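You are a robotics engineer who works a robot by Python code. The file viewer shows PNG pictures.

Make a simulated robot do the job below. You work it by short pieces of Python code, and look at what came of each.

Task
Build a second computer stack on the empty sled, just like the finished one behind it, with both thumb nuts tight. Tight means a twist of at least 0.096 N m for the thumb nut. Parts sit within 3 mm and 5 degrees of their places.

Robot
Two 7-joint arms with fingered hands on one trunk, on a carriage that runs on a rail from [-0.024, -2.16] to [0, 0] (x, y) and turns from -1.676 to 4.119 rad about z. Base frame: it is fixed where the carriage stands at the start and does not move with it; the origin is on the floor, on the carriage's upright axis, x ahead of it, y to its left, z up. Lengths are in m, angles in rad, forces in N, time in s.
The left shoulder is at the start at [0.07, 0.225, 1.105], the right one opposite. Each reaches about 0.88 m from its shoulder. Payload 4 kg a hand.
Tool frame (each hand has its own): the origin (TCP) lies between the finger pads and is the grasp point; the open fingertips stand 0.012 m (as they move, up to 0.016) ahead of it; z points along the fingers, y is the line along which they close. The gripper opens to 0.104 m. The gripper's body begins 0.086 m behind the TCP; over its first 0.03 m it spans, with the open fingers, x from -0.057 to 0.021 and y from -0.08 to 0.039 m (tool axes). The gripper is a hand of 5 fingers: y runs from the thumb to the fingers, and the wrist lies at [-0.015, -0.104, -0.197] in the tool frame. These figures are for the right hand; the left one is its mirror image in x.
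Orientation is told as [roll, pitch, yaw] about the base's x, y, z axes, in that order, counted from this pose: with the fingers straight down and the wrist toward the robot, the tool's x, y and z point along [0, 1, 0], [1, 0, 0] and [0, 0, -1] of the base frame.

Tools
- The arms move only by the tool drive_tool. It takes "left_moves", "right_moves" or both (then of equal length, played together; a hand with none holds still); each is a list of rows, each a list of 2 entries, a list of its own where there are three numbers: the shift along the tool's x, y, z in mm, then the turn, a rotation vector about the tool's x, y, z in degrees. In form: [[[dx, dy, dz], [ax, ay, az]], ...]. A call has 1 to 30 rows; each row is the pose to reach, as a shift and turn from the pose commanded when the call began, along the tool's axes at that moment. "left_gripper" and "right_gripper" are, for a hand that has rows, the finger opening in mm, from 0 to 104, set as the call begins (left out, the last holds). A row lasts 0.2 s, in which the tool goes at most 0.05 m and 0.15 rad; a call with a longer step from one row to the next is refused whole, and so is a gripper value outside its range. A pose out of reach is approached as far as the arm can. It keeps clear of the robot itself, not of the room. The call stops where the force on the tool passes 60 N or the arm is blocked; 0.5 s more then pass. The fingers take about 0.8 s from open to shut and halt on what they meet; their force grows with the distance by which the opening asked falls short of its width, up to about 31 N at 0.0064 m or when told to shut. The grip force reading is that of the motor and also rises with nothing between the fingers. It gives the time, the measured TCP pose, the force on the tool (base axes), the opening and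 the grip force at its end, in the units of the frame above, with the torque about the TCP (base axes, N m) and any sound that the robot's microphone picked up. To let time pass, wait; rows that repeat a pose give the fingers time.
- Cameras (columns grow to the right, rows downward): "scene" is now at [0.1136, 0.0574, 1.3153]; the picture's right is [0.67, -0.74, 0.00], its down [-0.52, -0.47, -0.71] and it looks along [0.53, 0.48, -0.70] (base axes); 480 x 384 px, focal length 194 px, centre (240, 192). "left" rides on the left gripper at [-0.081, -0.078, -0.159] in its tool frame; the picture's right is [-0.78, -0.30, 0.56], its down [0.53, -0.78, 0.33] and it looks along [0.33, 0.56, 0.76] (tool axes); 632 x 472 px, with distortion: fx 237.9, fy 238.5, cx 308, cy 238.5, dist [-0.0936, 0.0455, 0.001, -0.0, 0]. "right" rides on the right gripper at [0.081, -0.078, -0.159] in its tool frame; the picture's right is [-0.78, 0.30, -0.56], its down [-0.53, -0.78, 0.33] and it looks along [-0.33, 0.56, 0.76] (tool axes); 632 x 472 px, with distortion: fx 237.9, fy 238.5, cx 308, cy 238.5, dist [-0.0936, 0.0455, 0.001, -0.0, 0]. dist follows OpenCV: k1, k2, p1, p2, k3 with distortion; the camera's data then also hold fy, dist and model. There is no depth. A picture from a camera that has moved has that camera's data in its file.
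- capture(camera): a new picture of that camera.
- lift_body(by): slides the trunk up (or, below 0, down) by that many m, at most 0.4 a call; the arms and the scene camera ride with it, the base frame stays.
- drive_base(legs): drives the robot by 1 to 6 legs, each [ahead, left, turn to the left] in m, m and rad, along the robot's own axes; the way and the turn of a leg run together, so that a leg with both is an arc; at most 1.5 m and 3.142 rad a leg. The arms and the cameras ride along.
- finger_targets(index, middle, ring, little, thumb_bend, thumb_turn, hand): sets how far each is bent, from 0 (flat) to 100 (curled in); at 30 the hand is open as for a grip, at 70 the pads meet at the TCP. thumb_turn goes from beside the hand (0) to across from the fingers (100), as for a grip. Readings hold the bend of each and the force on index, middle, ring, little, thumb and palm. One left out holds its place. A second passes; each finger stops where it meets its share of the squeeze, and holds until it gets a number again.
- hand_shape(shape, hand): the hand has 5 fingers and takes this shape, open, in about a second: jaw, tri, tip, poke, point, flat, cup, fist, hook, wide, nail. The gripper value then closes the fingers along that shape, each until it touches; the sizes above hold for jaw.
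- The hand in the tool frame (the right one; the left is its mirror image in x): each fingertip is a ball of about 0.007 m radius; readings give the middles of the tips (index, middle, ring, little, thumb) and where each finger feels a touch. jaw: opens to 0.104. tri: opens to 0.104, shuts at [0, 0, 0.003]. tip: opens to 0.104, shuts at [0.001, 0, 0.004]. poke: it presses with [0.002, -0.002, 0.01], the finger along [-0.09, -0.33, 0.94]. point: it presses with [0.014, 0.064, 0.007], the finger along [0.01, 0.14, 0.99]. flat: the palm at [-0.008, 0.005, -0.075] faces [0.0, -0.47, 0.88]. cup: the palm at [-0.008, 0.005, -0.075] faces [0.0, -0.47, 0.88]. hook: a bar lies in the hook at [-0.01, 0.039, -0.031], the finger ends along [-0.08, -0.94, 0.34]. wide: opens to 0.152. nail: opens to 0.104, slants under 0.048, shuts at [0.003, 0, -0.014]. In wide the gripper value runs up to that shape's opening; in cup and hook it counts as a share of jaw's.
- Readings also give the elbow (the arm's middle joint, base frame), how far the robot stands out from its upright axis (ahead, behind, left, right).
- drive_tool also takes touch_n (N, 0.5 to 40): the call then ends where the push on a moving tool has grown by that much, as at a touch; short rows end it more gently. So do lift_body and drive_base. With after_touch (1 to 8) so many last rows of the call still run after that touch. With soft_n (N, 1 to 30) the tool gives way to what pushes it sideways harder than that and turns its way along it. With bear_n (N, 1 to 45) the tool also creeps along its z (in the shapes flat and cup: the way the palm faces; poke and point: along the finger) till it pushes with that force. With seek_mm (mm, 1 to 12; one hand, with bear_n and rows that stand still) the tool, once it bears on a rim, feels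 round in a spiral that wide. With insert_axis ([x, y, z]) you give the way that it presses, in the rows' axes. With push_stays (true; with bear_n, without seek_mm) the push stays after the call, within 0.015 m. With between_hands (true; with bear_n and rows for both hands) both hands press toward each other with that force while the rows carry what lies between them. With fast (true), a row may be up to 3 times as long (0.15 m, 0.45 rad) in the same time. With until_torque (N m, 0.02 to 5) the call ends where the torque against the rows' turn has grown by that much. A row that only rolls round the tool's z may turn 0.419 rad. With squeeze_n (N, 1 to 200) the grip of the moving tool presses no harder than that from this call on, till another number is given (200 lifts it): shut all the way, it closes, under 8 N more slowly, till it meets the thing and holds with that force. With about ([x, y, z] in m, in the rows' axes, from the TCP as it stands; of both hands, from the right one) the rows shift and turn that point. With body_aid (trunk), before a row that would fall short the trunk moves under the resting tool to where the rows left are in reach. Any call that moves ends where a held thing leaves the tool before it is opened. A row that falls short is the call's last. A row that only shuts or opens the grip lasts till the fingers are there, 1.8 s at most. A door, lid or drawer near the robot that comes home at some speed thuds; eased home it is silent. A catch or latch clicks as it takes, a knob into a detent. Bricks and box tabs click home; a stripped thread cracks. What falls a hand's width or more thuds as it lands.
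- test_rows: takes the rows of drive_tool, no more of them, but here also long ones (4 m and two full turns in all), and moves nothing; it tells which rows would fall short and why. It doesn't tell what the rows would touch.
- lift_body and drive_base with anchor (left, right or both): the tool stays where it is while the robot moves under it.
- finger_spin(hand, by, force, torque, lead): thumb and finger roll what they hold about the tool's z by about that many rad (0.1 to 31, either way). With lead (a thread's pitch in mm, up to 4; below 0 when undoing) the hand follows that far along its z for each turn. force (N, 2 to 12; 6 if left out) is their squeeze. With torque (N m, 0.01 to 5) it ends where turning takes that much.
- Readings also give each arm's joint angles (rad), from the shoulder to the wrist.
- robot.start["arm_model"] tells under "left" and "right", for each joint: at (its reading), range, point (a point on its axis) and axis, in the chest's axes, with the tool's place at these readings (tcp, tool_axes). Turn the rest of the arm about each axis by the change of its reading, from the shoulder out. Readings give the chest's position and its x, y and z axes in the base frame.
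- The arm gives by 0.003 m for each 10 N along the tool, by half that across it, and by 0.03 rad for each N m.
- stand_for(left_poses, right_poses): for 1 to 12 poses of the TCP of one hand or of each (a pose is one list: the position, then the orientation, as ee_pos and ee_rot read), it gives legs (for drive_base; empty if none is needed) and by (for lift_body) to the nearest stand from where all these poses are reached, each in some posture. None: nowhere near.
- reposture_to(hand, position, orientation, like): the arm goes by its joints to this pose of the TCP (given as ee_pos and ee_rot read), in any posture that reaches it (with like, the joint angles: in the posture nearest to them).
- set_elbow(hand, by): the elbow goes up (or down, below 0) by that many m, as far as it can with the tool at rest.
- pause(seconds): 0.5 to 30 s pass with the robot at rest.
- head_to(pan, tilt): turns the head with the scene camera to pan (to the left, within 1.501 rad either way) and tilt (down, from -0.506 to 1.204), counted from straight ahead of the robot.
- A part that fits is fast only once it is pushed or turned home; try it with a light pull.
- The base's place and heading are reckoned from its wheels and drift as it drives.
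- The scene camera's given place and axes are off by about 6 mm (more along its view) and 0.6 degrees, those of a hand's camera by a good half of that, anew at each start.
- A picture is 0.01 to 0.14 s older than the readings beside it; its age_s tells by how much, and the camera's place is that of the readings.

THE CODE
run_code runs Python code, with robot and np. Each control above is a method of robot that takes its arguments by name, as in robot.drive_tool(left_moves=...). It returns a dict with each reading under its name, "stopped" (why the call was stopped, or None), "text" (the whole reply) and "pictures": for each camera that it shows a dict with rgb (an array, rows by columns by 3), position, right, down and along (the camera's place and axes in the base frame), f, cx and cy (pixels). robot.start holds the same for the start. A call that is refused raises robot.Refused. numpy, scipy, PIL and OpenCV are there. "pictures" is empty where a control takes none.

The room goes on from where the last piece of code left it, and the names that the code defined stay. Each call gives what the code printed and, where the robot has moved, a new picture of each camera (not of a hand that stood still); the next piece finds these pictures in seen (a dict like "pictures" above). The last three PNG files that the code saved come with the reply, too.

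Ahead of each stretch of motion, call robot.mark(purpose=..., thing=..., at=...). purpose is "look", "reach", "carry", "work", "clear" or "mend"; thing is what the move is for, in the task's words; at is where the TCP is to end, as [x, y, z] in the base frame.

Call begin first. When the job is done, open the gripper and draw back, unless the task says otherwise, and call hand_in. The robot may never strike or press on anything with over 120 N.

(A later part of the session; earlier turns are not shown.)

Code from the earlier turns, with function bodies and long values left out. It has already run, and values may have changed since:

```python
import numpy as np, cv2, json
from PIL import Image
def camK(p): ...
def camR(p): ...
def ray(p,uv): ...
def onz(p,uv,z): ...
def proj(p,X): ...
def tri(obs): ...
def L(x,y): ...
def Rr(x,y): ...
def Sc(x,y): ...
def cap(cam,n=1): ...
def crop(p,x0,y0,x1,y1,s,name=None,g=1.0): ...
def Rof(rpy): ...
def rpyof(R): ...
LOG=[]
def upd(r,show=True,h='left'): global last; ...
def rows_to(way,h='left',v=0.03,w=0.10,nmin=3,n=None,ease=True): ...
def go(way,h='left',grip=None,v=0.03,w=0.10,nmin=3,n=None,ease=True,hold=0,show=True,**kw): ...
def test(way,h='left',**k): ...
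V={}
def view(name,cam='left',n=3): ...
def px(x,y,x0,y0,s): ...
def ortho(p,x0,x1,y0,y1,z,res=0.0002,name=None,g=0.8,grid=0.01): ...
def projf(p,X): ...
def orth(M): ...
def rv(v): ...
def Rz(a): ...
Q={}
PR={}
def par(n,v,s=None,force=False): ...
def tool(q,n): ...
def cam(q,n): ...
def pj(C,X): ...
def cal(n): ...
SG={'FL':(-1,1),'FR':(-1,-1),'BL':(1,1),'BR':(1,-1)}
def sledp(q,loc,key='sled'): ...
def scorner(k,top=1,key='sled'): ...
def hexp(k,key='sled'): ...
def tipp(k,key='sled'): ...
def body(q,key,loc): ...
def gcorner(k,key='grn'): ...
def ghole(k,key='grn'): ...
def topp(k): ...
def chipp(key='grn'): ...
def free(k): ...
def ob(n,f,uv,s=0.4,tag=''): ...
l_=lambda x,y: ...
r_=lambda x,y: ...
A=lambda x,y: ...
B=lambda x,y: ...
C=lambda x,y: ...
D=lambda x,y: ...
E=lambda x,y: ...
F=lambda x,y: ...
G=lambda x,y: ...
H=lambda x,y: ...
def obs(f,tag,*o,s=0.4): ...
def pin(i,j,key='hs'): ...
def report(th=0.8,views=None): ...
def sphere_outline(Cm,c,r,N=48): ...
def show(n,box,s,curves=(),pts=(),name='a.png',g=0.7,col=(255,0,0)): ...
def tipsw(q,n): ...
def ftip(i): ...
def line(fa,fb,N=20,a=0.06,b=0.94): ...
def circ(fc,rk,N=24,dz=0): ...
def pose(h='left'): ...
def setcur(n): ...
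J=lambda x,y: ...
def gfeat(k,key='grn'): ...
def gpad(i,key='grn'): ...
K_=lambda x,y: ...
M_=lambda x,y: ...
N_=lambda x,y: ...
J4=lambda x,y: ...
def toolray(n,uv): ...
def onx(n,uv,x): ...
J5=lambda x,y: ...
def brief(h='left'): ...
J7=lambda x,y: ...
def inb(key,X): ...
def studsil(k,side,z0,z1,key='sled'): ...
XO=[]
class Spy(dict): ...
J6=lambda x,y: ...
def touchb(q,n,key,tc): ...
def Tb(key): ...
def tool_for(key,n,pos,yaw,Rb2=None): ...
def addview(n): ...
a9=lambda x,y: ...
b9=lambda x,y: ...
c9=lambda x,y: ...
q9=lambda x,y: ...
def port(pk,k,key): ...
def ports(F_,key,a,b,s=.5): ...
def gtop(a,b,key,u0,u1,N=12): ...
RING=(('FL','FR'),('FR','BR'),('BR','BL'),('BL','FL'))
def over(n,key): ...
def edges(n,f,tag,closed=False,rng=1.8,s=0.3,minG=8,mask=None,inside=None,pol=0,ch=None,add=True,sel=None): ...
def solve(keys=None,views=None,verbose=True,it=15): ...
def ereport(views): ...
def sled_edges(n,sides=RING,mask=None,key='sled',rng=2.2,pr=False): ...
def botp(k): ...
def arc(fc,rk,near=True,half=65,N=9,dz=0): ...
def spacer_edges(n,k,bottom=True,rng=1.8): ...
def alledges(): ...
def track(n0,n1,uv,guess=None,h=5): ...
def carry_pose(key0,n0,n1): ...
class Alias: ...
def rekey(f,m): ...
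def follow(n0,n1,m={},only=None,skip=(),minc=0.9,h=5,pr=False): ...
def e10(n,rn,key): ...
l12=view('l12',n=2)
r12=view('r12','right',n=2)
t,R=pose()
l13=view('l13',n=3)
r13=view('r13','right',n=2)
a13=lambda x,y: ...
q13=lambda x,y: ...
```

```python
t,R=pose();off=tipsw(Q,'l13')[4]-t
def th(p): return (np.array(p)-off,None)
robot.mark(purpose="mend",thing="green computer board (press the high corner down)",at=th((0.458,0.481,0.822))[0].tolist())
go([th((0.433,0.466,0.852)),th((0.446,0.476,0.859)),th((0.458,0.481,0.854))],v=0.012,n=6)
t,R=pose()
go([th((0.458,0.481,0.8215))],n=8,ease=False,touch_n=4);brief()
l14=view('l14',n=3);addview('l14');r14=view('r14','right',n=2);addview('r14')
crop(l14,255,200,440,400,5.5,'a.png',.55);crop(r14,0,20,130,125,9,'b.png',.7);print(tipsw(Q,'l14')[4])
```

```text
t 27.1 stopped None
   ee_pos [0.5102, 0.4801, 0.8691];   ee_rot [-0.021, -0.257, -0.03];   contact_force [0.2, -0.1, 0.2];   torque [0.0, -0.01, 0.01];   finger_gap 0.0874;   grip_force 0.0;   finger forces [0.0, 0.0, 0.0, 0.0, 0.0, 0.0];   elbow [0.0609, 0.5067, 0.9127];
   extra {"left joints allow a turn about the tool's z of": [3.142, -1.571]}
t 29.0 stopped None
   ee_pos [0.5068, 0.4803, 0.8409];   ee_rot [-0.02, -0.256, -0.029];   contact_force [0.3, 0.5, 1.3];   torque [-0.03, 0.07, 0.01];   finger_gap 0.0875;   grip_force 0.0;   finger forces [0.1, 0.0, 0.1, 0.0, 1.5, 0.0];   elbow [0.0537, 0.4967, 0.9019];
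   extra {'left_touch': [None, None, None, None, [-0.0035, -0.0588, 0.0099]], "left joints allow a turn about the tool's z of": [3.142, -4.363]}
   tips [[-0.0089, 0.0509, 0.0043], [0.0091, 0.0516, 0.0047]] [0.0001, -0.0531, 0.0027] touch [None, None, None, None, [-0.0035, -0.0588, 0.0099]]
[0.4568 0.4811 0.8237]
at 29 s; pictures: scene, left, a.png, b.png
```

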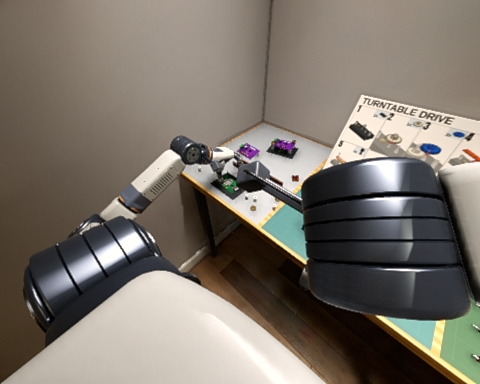

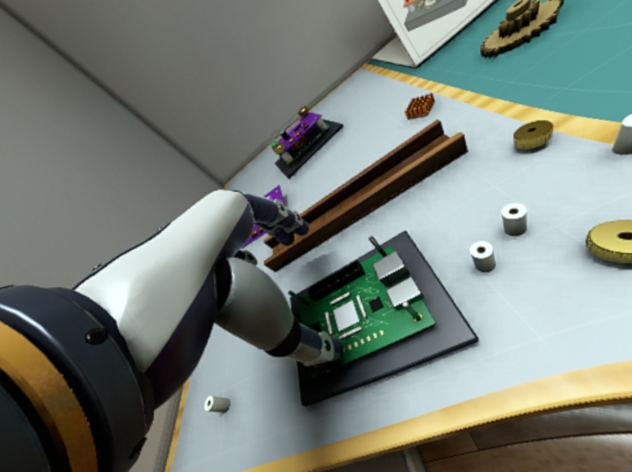

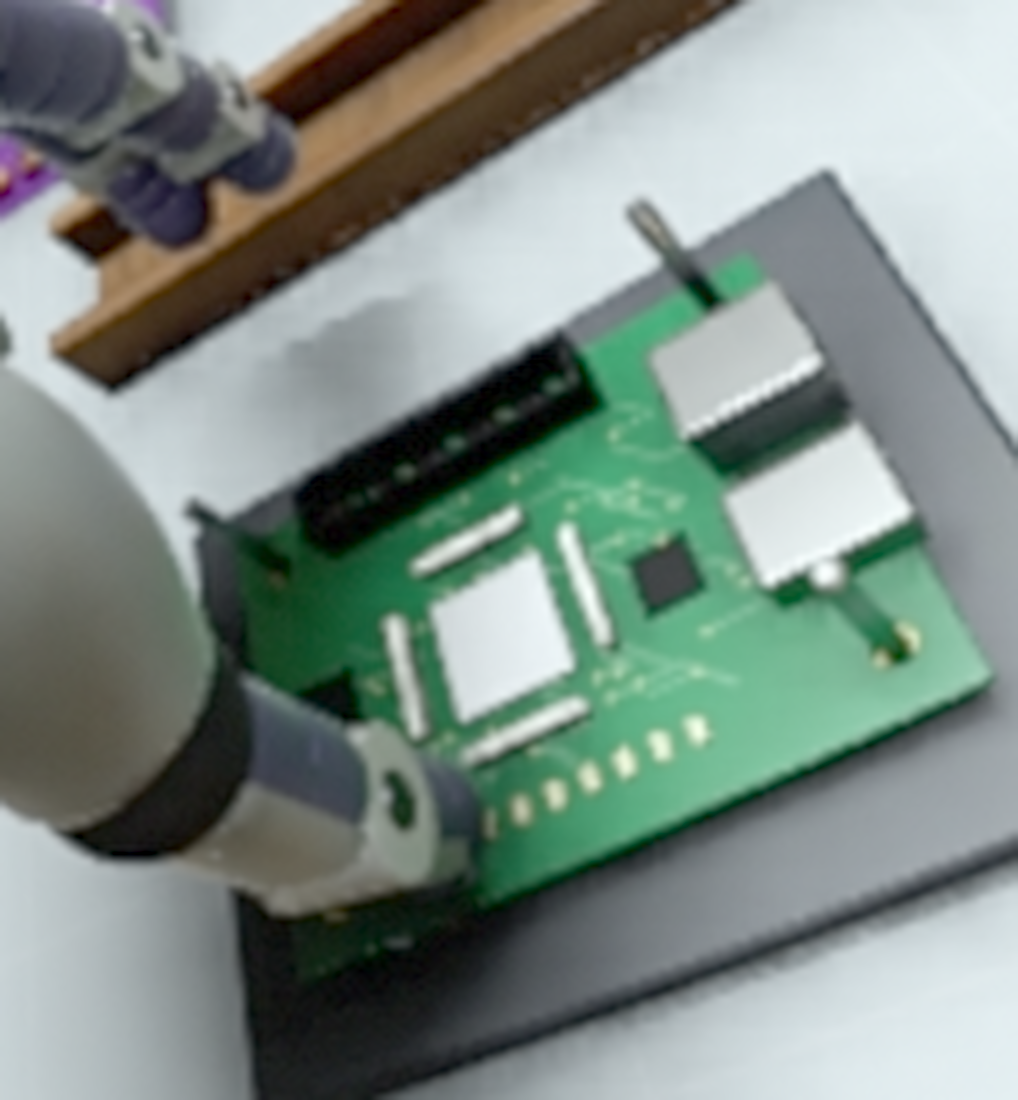

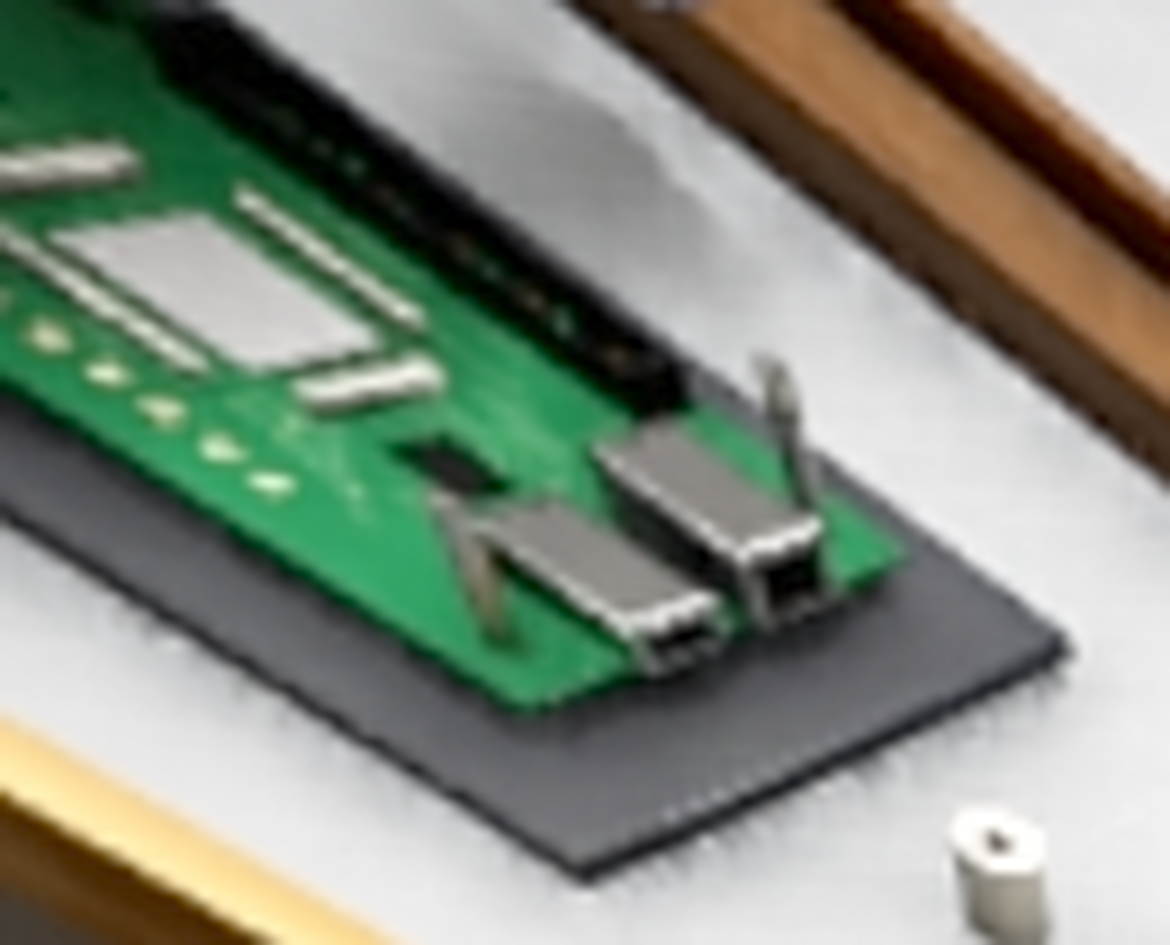

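```python
a14=lambda x,y:('l14',px(x,y,255,200,5.5));q14=lambda x,y:('r14',px(x,y,0,20,9))
par('gs',[0.4813,0.4595,0.8145,0,0,-0.027],[.03,.03,.03,1,1,1],force=True)
obs(gfeat('g_sm','gs'),'sm',a14(668,574),q14(449,463),s=.3);obs(chipp('gs'),'chip',a14(502,636),q14(220,291),s=.4)
obs(gcorner('FR','gs'),'gFR',a14(995,679),q14(521,707),s=.6);obs(gcorner('BR','gs'),'gBR',q14(908,552),a14(752,250),s=.8)
for i,xy in enumerate([(698,728),(662,745),(626,762),(591,778),(555,794),(522,810)]): obs(gpad(i,'gs'),'pad',a14(*xy),s=.3)
for i,xy in enumerate([(271,485),(220,447),(163,409),(106,373),(47,335)]): obs(gpad(i,'gs'),'pad',q14(*xy),s=.3)
obs(gfeat('hd1','gs'),'hd1',a14(566,329),s=.6);obs(gfeat('hd3','gs'),'hd3',a14(294,483),s=.6)
ports(a14,'gs',[(764,591),(916,511),(856,420),(723,493)],[(687,443),(825,360),(772,281),(648,356)])
print(follow('l13','l14',only=('sp1','sp2','nut2'),minc=.85),follow('r13','r14',only=('sp1','sp2','sFR','sBR'),h=4))
obs(tipp('BR'),'tBR',a14(638,208),q14(765,360),s=.6);obs(tipp('FR'),'tFR',a14(826,572),q14(438,497),s=.6);obs(tipp('BL'),'tBL',a14(196,506),s=.6)
solve(['gs','v_l14','v_r14'],['l14','r14'],verbose=False)
sled_edges('l14',RING[:2]);sled_edges('r14',RING[:2]);sled_edges('l14',RING[2:3],mask=lambda uv:uv[:,0]>385);sled_edges('l14',RING[3:],mask=lambda uv:uv[:,1]>366)
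for k in '124': spacer_edges('l14','sp'+k)
# the bars round the chip
par('bar',[0.0155,0.0025],.005)
def barp(d,key): return lambda q,n:body(q,key,[q['chip'][0]+d[0]*q['bar'][0],q['chip'][1]+d[1]*q['bar'][0],q['bar'][1]])
for F_,key,l in((a14,'gs',[(468,540),(587,584),(526,732),(405,677)]),(J5,'g5',[(449,484),(556,556),(485,700),(376,632)]),(A,'grn',[(405,470),(573,478),(512,633),(345,620)])):
    for d,xy in zip(((1,0),(0,-1),(-1,0),(0,1)),l): obs(barp(d,key),'bar',F_(*xy),s=.5)
tc=[-0.0035,-0.0588,0.0099];XO.append(('l14',lambda q:touchb(q,'l14','gs',tc)[2]/.0007,'touch'))
solve(verbose=['m_left','zt','sled','sdim','hexh','studh','gs','chip','bar','hs','hsd','v_l14','sph','nuth']);report(.8,['l14'])
for k in SG: print(k,((ghole(k,'gs')(Q,'l14')-hexp(k)(Q,'l14'))*1000).round(2))
crop(l14,395,85,445,130,16,'a.png',.6);crop(l14,265,100,350,185,12,'b.png',.5);crop(l14,320,280,385,345,16,'c.png',1.2);
```

```text
2 4
m_left [-0.5 -1.1  4.2  1.6  1.7 -8.7] +- [0.7 0.4 0.5 1.6 1.4 1.6]
zt [801.1] +- [0.5]
sled [481.4 459.4 -28.2] +- [0.4 0.7 2.2]
sdim [47.8 63.7  5.8] +- [0.1 0.2 0.2]
hexh [5.2] +- [0.2]
studh [31.1 37.3] +- [0.3 0.3]
sph [19.1] +- [0.1]
nuth [12.4] +- [0.2]
chip [-2.9  5.9  1.2] +- [0.1 0.1 0.2]
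hs [ 681.9  291.9    0.  -884.7] +- [ 1.6  0.8  0.1 12.2]
hsd [ 5.7 11.7] +- [0.1 1.7]
v_l14 [-0.3 -0.  -0.  -1.1 -1.2  0.6] +- [0.3 0.3 0.3 0.9 1.7 0.7]
gs [481.3 459.8 815.    8.3 -15.3 -17.4] +- [0.4 0.7 0.5 7.  8.1 4.3]
bar [14.6  3.1] +- [0.1 0.3]
rms 0.93 3330
l14 gBR [-0.82  0.31]
l14 hd3 [-0.13  1.13]
l14 pABR [0.81 0.36]
l14 pBFL [-0.36 -0.96]
FL [[-0.5   0.11  2.44]]
FR [[0.37 0.09 1.78]]
BL [[-0.49  0.66  3.23]]
BR [[0.38 0.65 2.57]]
at 29 s; pictures: a.png, b.png, c.png
```

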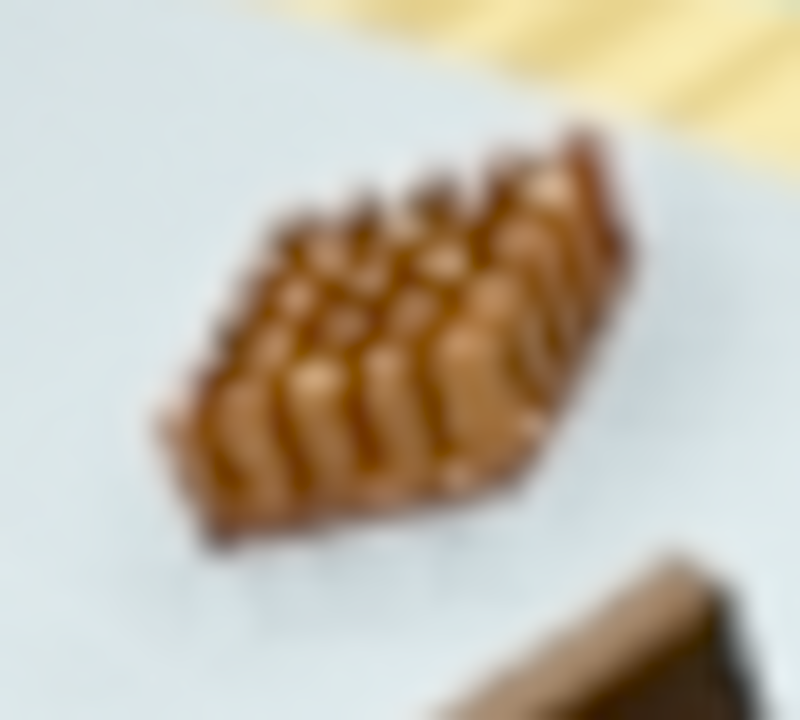

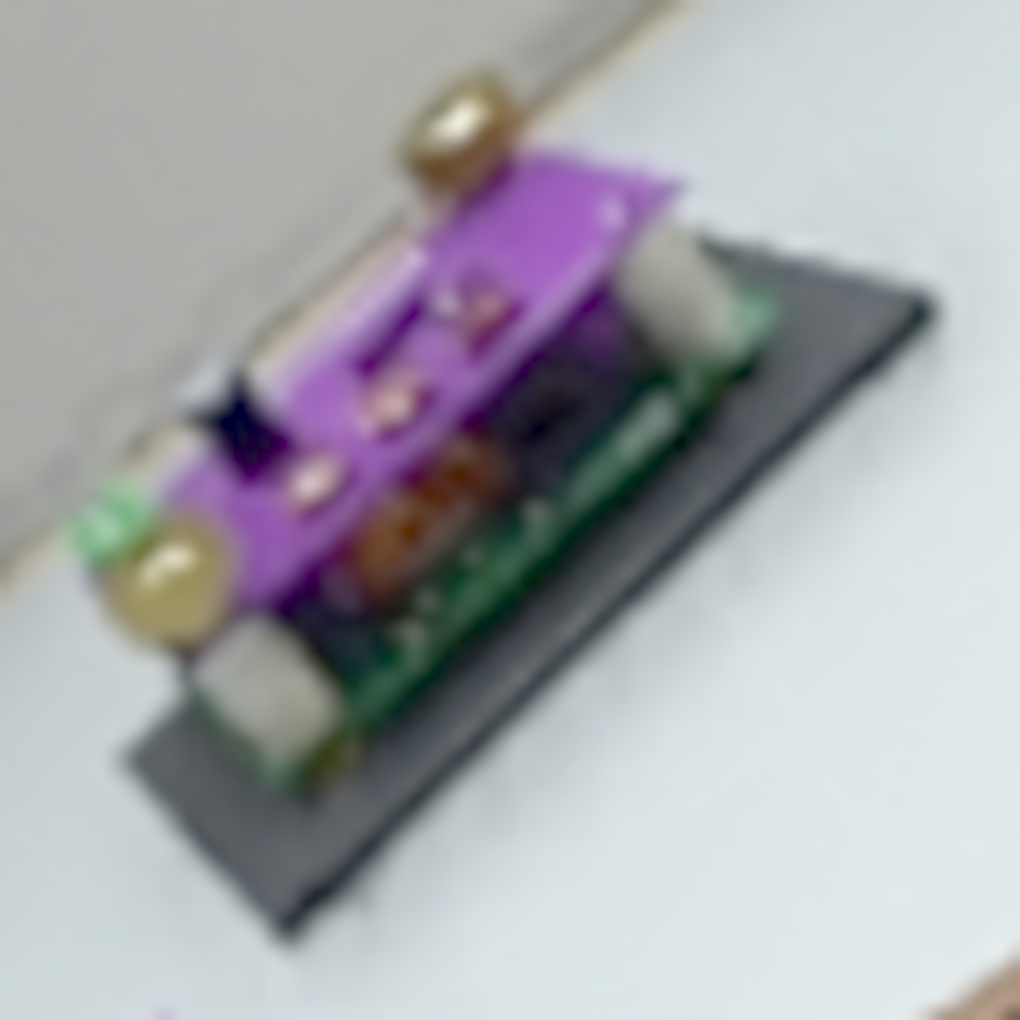

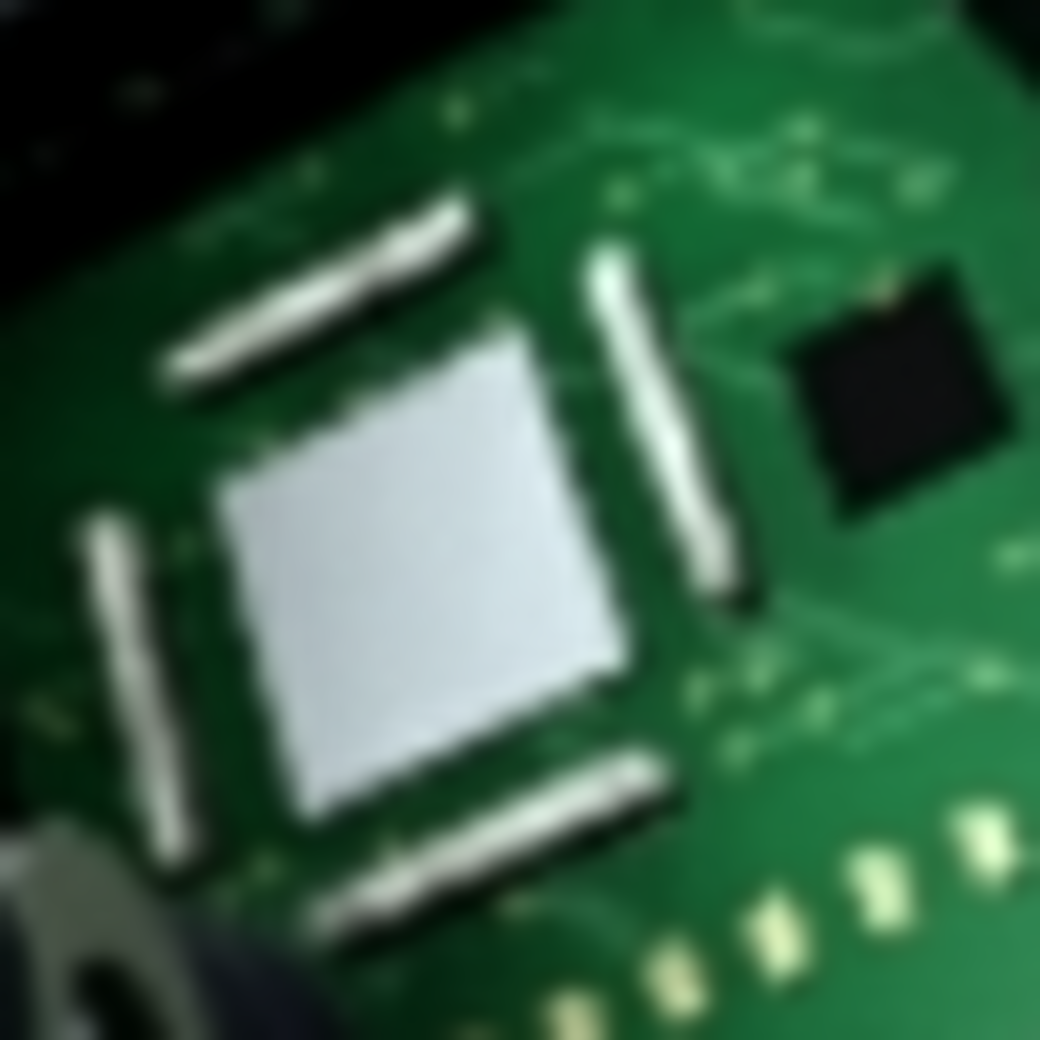

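```python
PR['gs']=(np.r_[Q['gs'][:3],0,0,Q['gs'][5]],np.array([.03,.03,.03,.002,.002,1]))
setcur('l14');t,R=pose();hs=Q['hs']
way=[(t+[0.002,-0.002,0.042],(-0.01,-0.2,-0.08)),((0.60,0.38,0.895),(0,-0.05,-0.55)),((hs[0],hs[1],0.842),(0,0,hs[3]))]
test(way);test([way[-1],((0.58,0.38,0.88),(0,0,-1.2)),((0.478,0.465,0.83),(0,0,-1.59))])
robot.mark(purpose="reach",thing="heat sink",at=[hs[0],hs[1],0.814])
rows=rows_to(way,v=0.03,w=0.1);print(len(rows))
```

```text
every row is in reach
left fingertips at the last pose, as now bent (base frame): [[0.708, 0.247, 0.835], [0.722, 0.259, 0.835], [0.697, 0.314, 0.894], [0.705, 0.322, 0.901], [0.648, 0.333, 0.836]]
every row is in reach
left fingertips at the last pose, as now bent (base frame): [[0.468, 0.414, 0.825], [0.486, 0.414, 0.824], [0.503, 0.471, 0.884], [0.514, 0.473, 0.891], [0.478, 0.518, 0.826]]
14
at 29 s; pictures: scene
```

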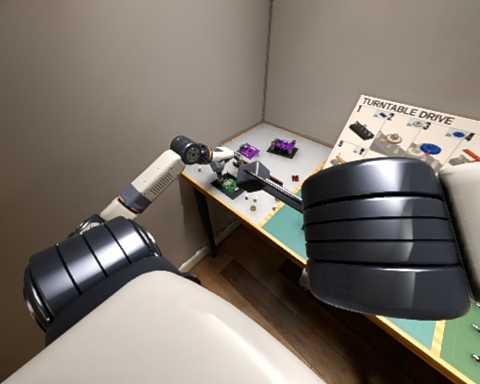

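```python
go(way,v=0.03,w=0.1)
l15=view('l15',n=3);addview('l15')
show('l15',(280,230,400,350),9,[],[pin(i,j)(Q,'l15') for i in range(-2,3) for j in range(-2,3)],'a.png',.6);
```

```text
t 32.2 stopped None
   ee_pos [0.6831, 0.2911, 0.8407];   ee_rot [0.0, 0.003, -0.884];   contact_force [0.1, -0.1, -0.2];   torque [-0.04, -0.02, 0.01];   finger_gap 0.0897;   grip_force 0.1;   finger forces [0.0, 0.1, 0.0, 0.1, 0.0, 0.1];   elbow [0.3194, 0.4035, 0.9599];
   extra {"left joints allow a turn about the tool's z of": [0.698, -2.967]}
at 33 s; pictures: scene, left, a.png
```

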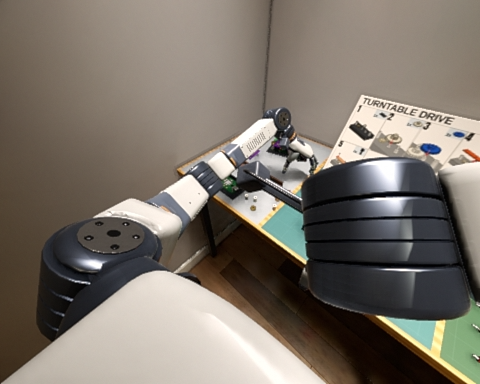

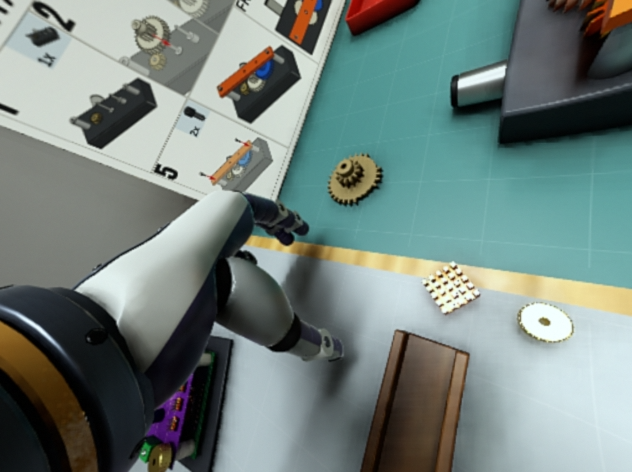

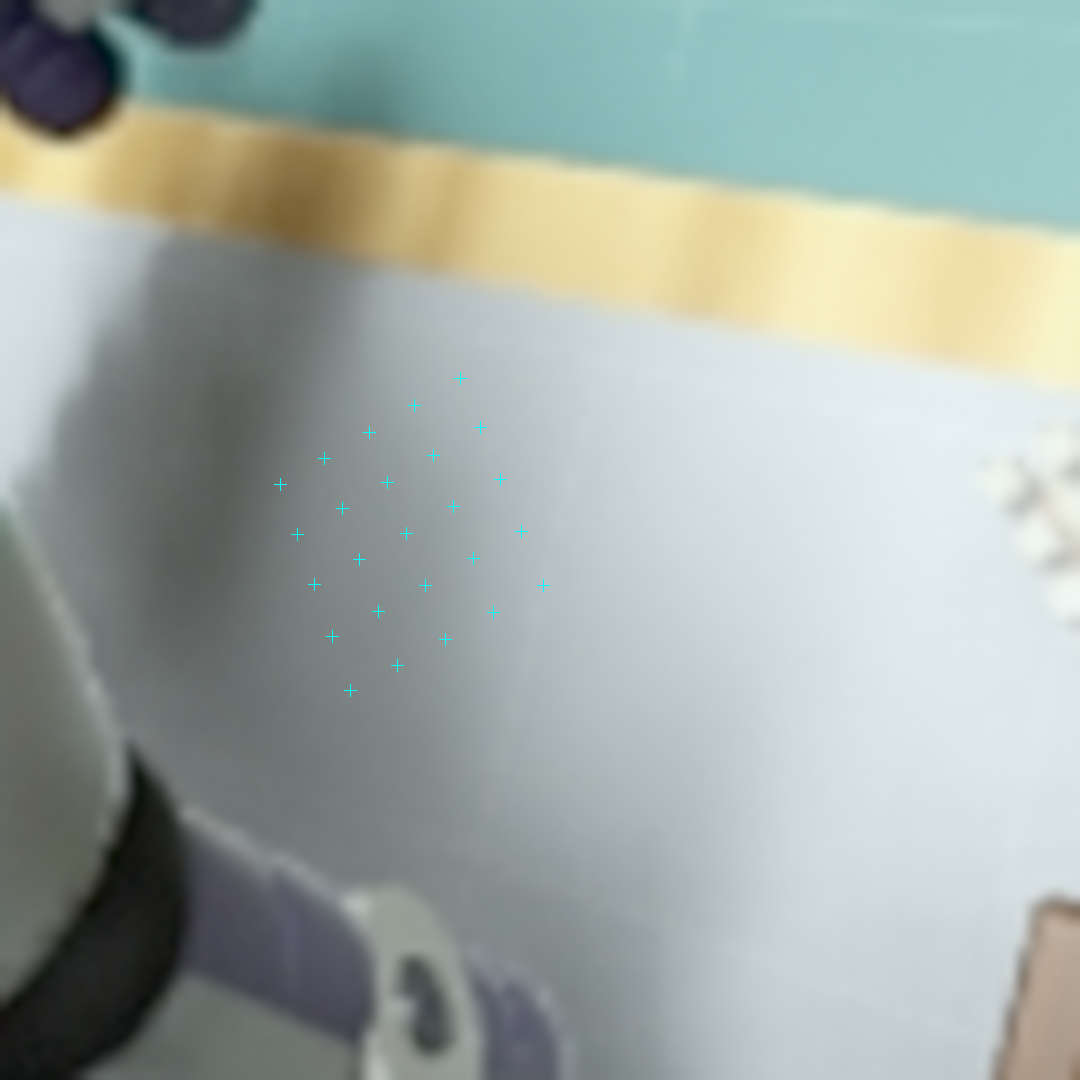

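```python
p=cal('l15')
print('hs now',onz(p,(452,287),0.813),'nut2',onz(p,(545,321),0.8135),Q['nut2'],'rail end',onz(p,(396,330),0.8205),onz(p,(469,352),0.8205))
print('rail end in l9',onz(cal('l9'),(418,148.5),0.8205),onz(cal('l9'),(434,160),0.8205))
for n in('l9','l13','l14'): print(n,pj(cam(Q,n),pin(0,0)(Q,n)))
r15=view('r15','right',n=2);addview('r15')
a=crop(V['r14'],0,0,330,200,3,None,.8);b=crop(r15,0,0,330,200,3,None,.8);Image.fromarray(np.vstack([a,b])).save('a.png')
crop(l15,400,245,590,365,6,'b.png',1.0)
print(LOG[-1]['text'])
```

```text
hs now [0.5848 0.2704 0.813 ] nut2 [0.539  0.2798 0.8135] [0.54   0.2786] rail end [0.6135 0.3075 0.8205] [0.5707 0.3075 0.8205]
rail end in l9 [0.6106 0.3062 0.8205] [0.5737 0.3078 0.8205]
l9 [[404.3183 131.8128]]
l13 [[394.5499 110.2339]]
l14 [[417.3733 102.7939]]
time_s: 32.2
left_ee_pos: [0.6831, 0.2911, 0.8407]
left_ee_rot: [0.0, 0.003, -0.884]
left_contact_force: [0.1, -0.1, -0.2]
left_torque: [-0.04, -0.02, 0.01]
left_finger_gap: 0.0897
left_grip_force: 0.1
left_shape: tri
left_bend: [36.0, 36.0, 95.0, 96.0, 35.0, 98.0]
left_finger forces: [0.0, 0.1, 0.0, 0.1, 0.0, 0.1]
left_fingertips: [[-0.0089, 0.0509, 0.0043], [0.0091, 0.0516, 0.0047], [0.0256, -0.0074, -0.0551], [0.0368, -0.0092, -0.0615], [0.0002, -0.0529, 0.0028]]
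left_joint angles: [0.972, 0.579, -0.508, 1.096, 1.215, -1.393, -0.738]
left_elbow: [0.3194, 0.4035, 0.9599]
right_ee_pos: [0.3077, 0.061, 1.0194]
right_ee_rot: [0.002, 0.001, -0.002]
right_contact_force: [-0.3, 0.4, -1.0]
right_torque: [0.03, 0.0, 0.01]
right_finger_gap: 0.1034
right_grip_force: 0.1
right_shape: jaw
right_bend: [30.0, 30.0, 30.0, 30.0, 30.0, 97.0]
right_finger forces: [0.0, 0.0, 0.0, 0.0, 0.0, 0.1]
right_fingertips: [[0.0062, 0.0572, 0.0026], [-0.0111, 0.0588, 0.0037], [-0.028, 0.059, -0.0001], [-0.0422, 0.0566, -0.0191], [-0.0001, -0.0594, 0.0028]]
right_joint angles: [2.22, 0.063, -1.539, 2.25, 1.592, -1.592, 2.189]
right_elbow: [0.3388, -0.2258, 1.3118]
left joints allow a turn about the tool's z of: [0.698, -2.967]
trunk travel left (down, up): [-0.602, 0.338]
robot x, y, heading: [-0.0007, -0.0003, 0.002]
stands out: [0.746, 0.228, 0.479, 2.382]
chest position: [0.0002, -0.0001, 1.1073]
chest axes: [[1.0, 0.0, -0.0003], [0.0, 1.0, 0.0002], [0.0003, -0.0002, 1.0]]
head pan, tilt: [0.737, 0.78]
at 33 s; pictures: a.png, b.png
```

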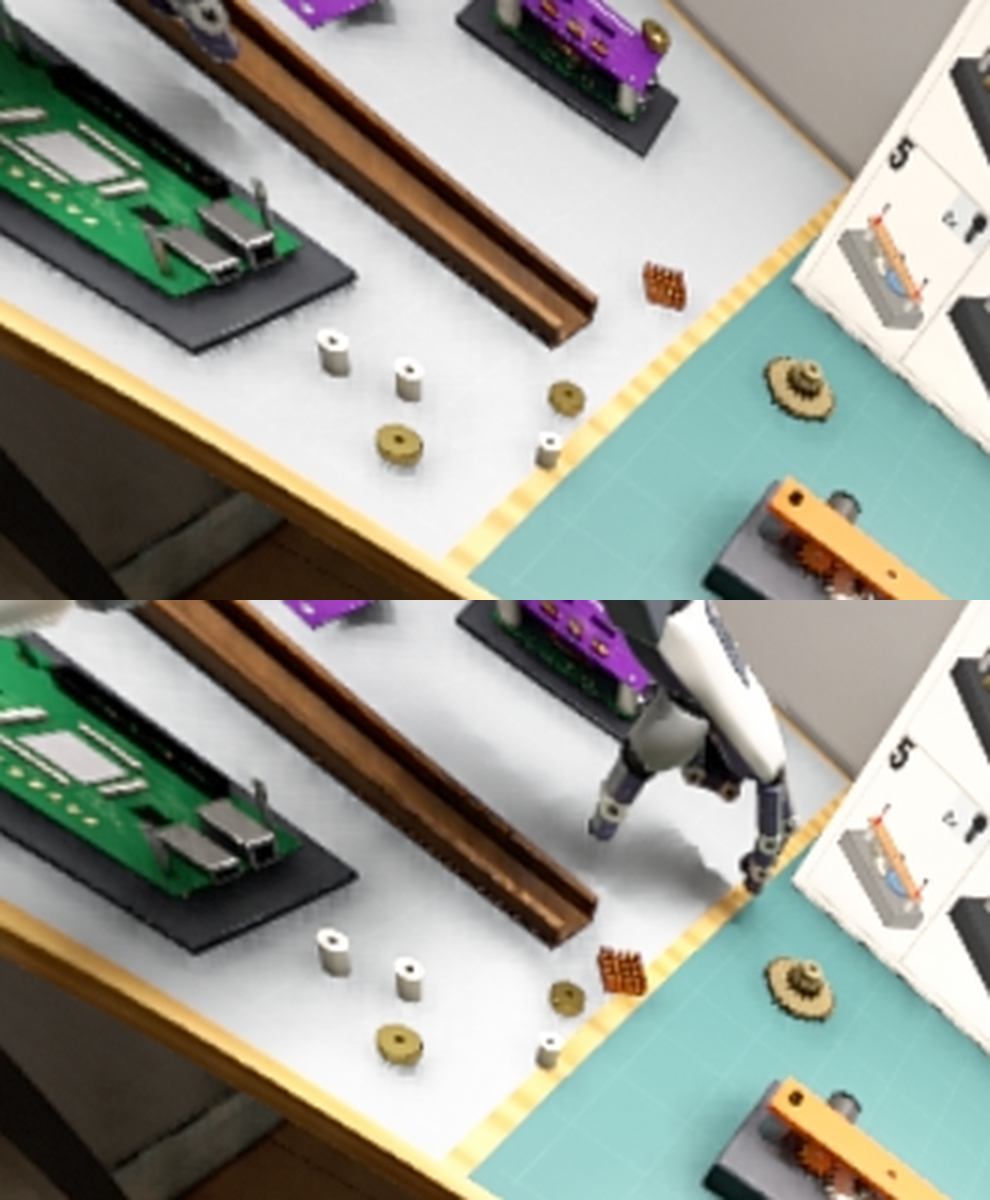

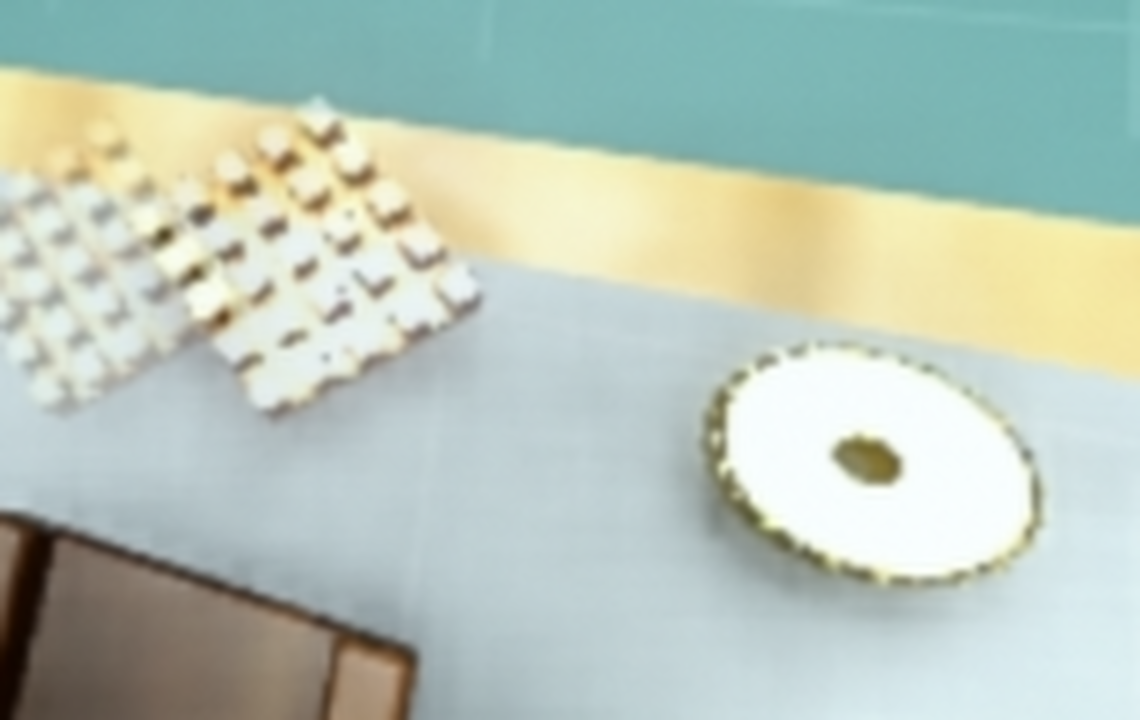

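```python
a=cap('left',1);l15=view('l15',n=3);addview('l15')
print(np.abs(a['f32']-l15['f32'])[255:320,415:490].mean())
crop(l15,410,250,495,325,13,'a.png',1.3);r15=view('r15','right',n=3);addview('r15');crop(r15,170,100,230,160,14,'b.png',.7);
```

```text
7.0269403
at 33 s; pictures: a.png, b.png
```

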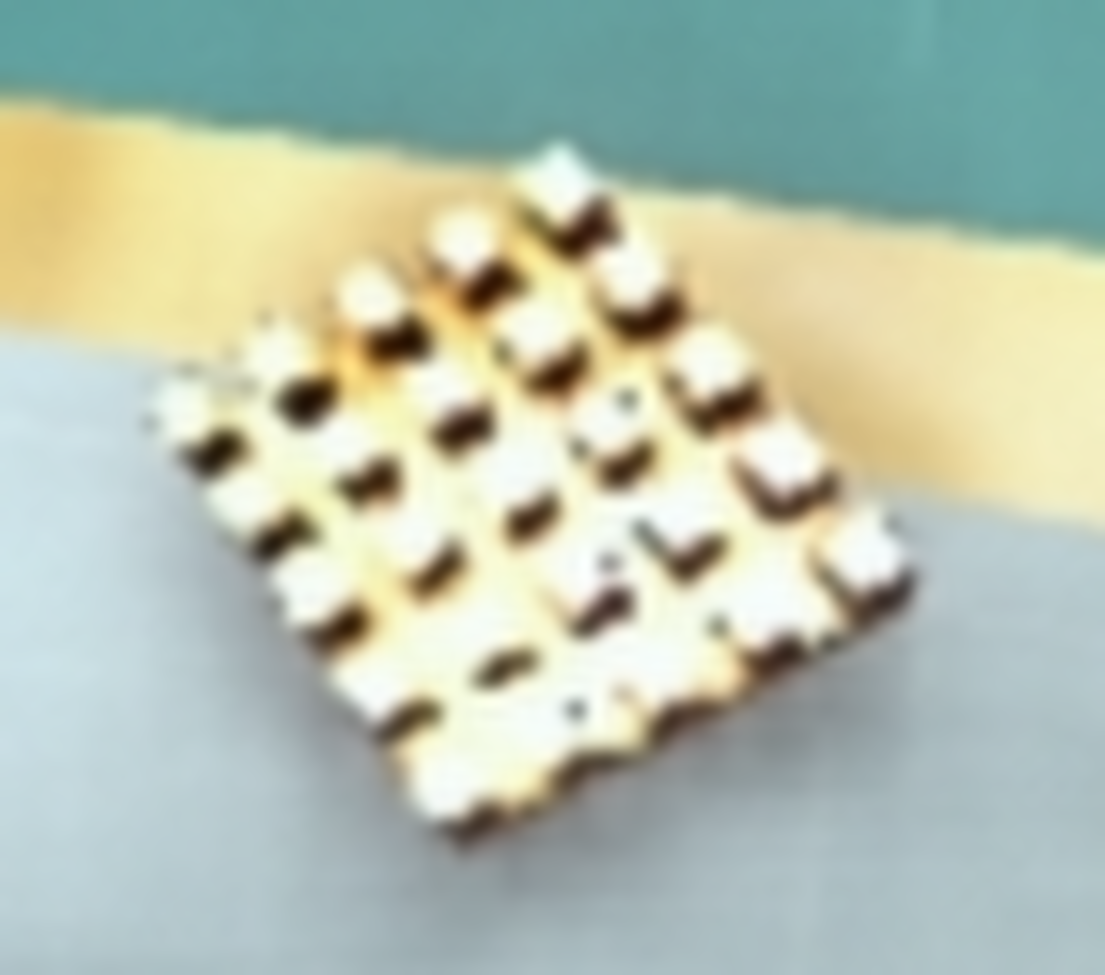

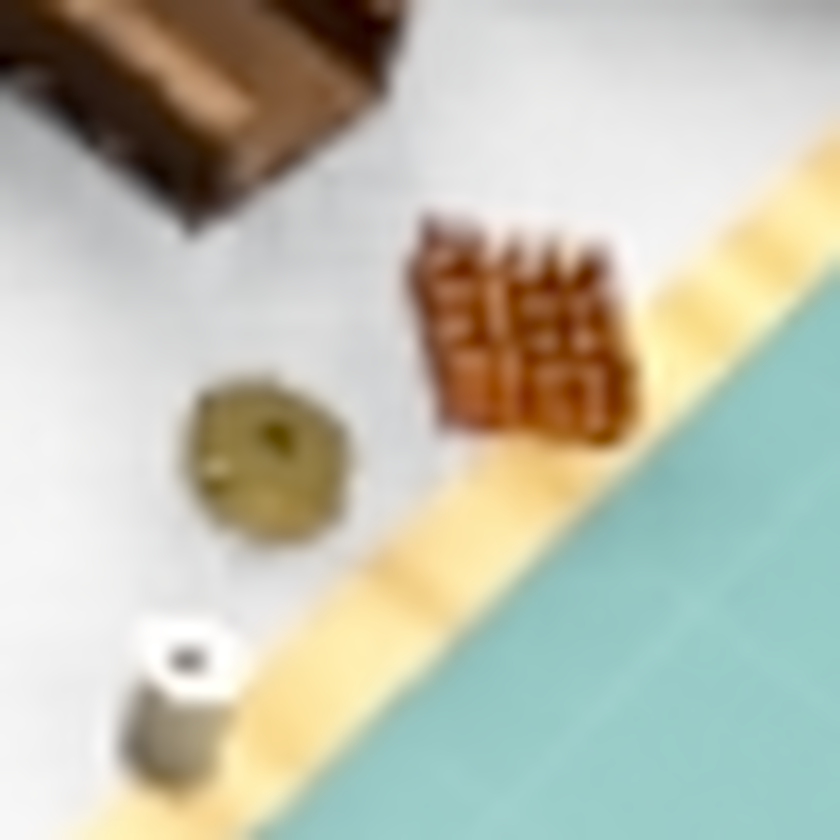

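```python
h15=lambda x,y:('l15',px(x,y,410,250,13));q15=lambda x,y:('r15',px(x,y,170,100,14))
par('hs2',[0.585,0.27,0,-0.885],[.02,.02,.0001,1],force=True)
for (i,j),xy in {(2,-2):(558,180),(2,-1):(465,240),(2,0):(372,296),(2,1):(280,352),(2,2):(187,405),(1,-2):(633,272),(0,-2):(711,363),(-1,-2):(789,456),(-2,-2):(868,550),(1,-1):(540,332),(1,2):(247,498),(0,2):(311,590),(-1,2):(376,686),(-2,2):(445,785),(1,0):(444,388)}.items(): obs(pin(i,j,'hs2'),'pin',h15(*xy),s=.4)
par('hsw',0.013,.003)
def hsc(i,j,key,top=0): return lambda q,n:np.array([q[key][0],q[key][1],q['zt'][0]+top*q['hsd'][1]])+np.array([[i*q['hsw'][0],j*q['hsw'][0],0]])@Rz(q[key][3]).T
obs(hsc(-1,1,'hs2'),'hsb',h15(462,850),q15(405,272),s=.6);obs(hsc(-1,-1,'hs2'),'hsb',h15(920,590),q15(440,432),s=.6);obs(hsc(1,-1,'hs2'),'hsb',q15(628,447),s=.6)
u14=lambda x,y:('l14',px(x,y,395,85,16))
obs(hsc(-1,1,'hs'),'hsb',u14(207,556),H(238,582),N_(955,362),s=.6);obs(hsc(-1,-1,'hs'),'hsb',u14(520,492),H(522,622),N_(1086,375),s=.6);obs(hsc(1,-1,'hs'),'hsb',u14(638,255),H(631,316),N_(1140,240),s=.6)
for (i,j),xy in {(-2,0):(316,376),(-2,-1):(385,360),(-2,-2):(456,345),(-1,-2):(490,295),(1,-2):(549,187),(0,-1):(443,259),(0,1):(296,297)}.items(): obs(pin(i,j),'pin',u14(*xy),s=.4)
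obs(topp('nut2'),'nut2',('l15',px(868,460,400,245,6)),q15(277,436),s=.4);obs(topp('sp3'),'sp3',q15(186,659),s=.3)
print(follow('r14','r15',only=('sp1','sp2','sFR','sBR'),h=4));sled_edges('r15',RING[:2])
solve(verbose=['m_left','zt','hs','hs2','hsd','hsw','v_l15','nut2','gs']);report(.7,['l15','r15','l14'])
h=Q['hs2']
for yaw in(h[3],h[3]+np.pi/2):
    for op in(40,):
        T=np.array([h[0],h[1],0.814])+np.array([[-.009,op/2000+.006,.004],[.009,op/2000+.006,.004],[0,-op/2000-.007,.003]])@Rof((0,0,yaw)).T
        print(yaw,T)
```

```text
4
m_left [-0.2 -0.8  4.3  0.9  1.6 -9. ] +- [0.6 0.4 0.5 1.5 1.3 1.5]
zt [801.2] +- [0.5]
nut2 [540.1 279. ] +- [0.5 0.6]
hs [ 681.2  292.3    0.  -886.6] +- [0.6 0.7 0.1 8.9]
hsd [ 5.7 12.2] +- [0.  0.3]
gs [481.2 459.9 814.9   0.6  -0.8 -17.3] +- [0.4 0.7 0.5 1.9 1.9 3.4]
v_l15 [ 0.5 -1.  -0.  -0.1 -0.2  0.5] +- [0.6 0.6 0.9 2.  2.  1.9]
hs2 [ 587.6  269.4    0.  -822.3] +- [0.6 0.7 0.1 5.7]
hsw [12.9] +- [0.1]
rms 0.92 3445
l14 gBR [-0.54  0.48]
l14 hd3 [0.3  1.42]
l14 pABR [0.74 0.21]
l14 pBFL [-0.42 -1.01]
l15 hsb [-0.44  0.86]
l14 hsb [0.26 0.71]
r15 sp1 [-0.41 -0.79]
r15 sFR [0.07 0.81]
r15 sBR [0.15 0.99]
-0.822337472737307 [[0.5987 0.2442 0.81  ]
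 [0.6119 0.2565 0.81  ]
 [0.5693 0.2892 0.811 ]]
0.7484588540575896 [[0.6128 0.2805 0.81  ]
 [0.6006 0.2937 0.81  ]
 [0.5679 0.2511 0.811 ]]
at 33 s; pictures: none, as the robot has not moved
```

```python
setcur('l15');h=Q['hs2']
robot.mark(purpose="reach",thing="heat sink (at its new place)",at=[h[0],h[1],0.8145])
go([((0.615,0.275,0.846),(0,0,-0.84)),((h[0],h[1],0.833),(0,0,h[3]))],grip=37,v=0.02);brief()
l16=view('l16',n=3);addview('l16')
show('l16',(260,220,380,340),9,[],[pin(i,j,'hs2')(Q,'l16') for i in range(-2,3) for j in range(-2,3)]+[tipsw(Q,'l16')],'a.png',.6);print(tipsw(Q,'l16'))
```

```text
t 34.5 stopped None
   ee_pos [0.5872, 0.271, 0.8307];   ee_rot [0.004, 0.0, -0.823];   contact_force [-0.4, -0.4, 0.4];   torque [-0.03, 0.01, -0.02];   finger_gap 0.0377;   grip_force 0.0;   finger forces [0.1, 0.1, 0.1, 0.0, 0.0, 0.1];   elbow [0.2379, 0.4536, 0.9198];
   extra {"left joints allow a turn about the tool's z of": [2.618, -1.745]}
   tips [[-0.0088, 0.0263, 0.0037], [0.0095, 0.0255, 0.0042]] [0.0001, -0.0266, 0.0029] touch None
[[0.5984 0.2464 0.8267]
 [0.6113 0.2594 0.8263]
 [0.6005 0.2943 0.8857]
 [0.6083 0.3027 0.8923]
 [0.5689 0.2912 0.8276]]
at 35 s; pictures: scene, left, a.png
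```

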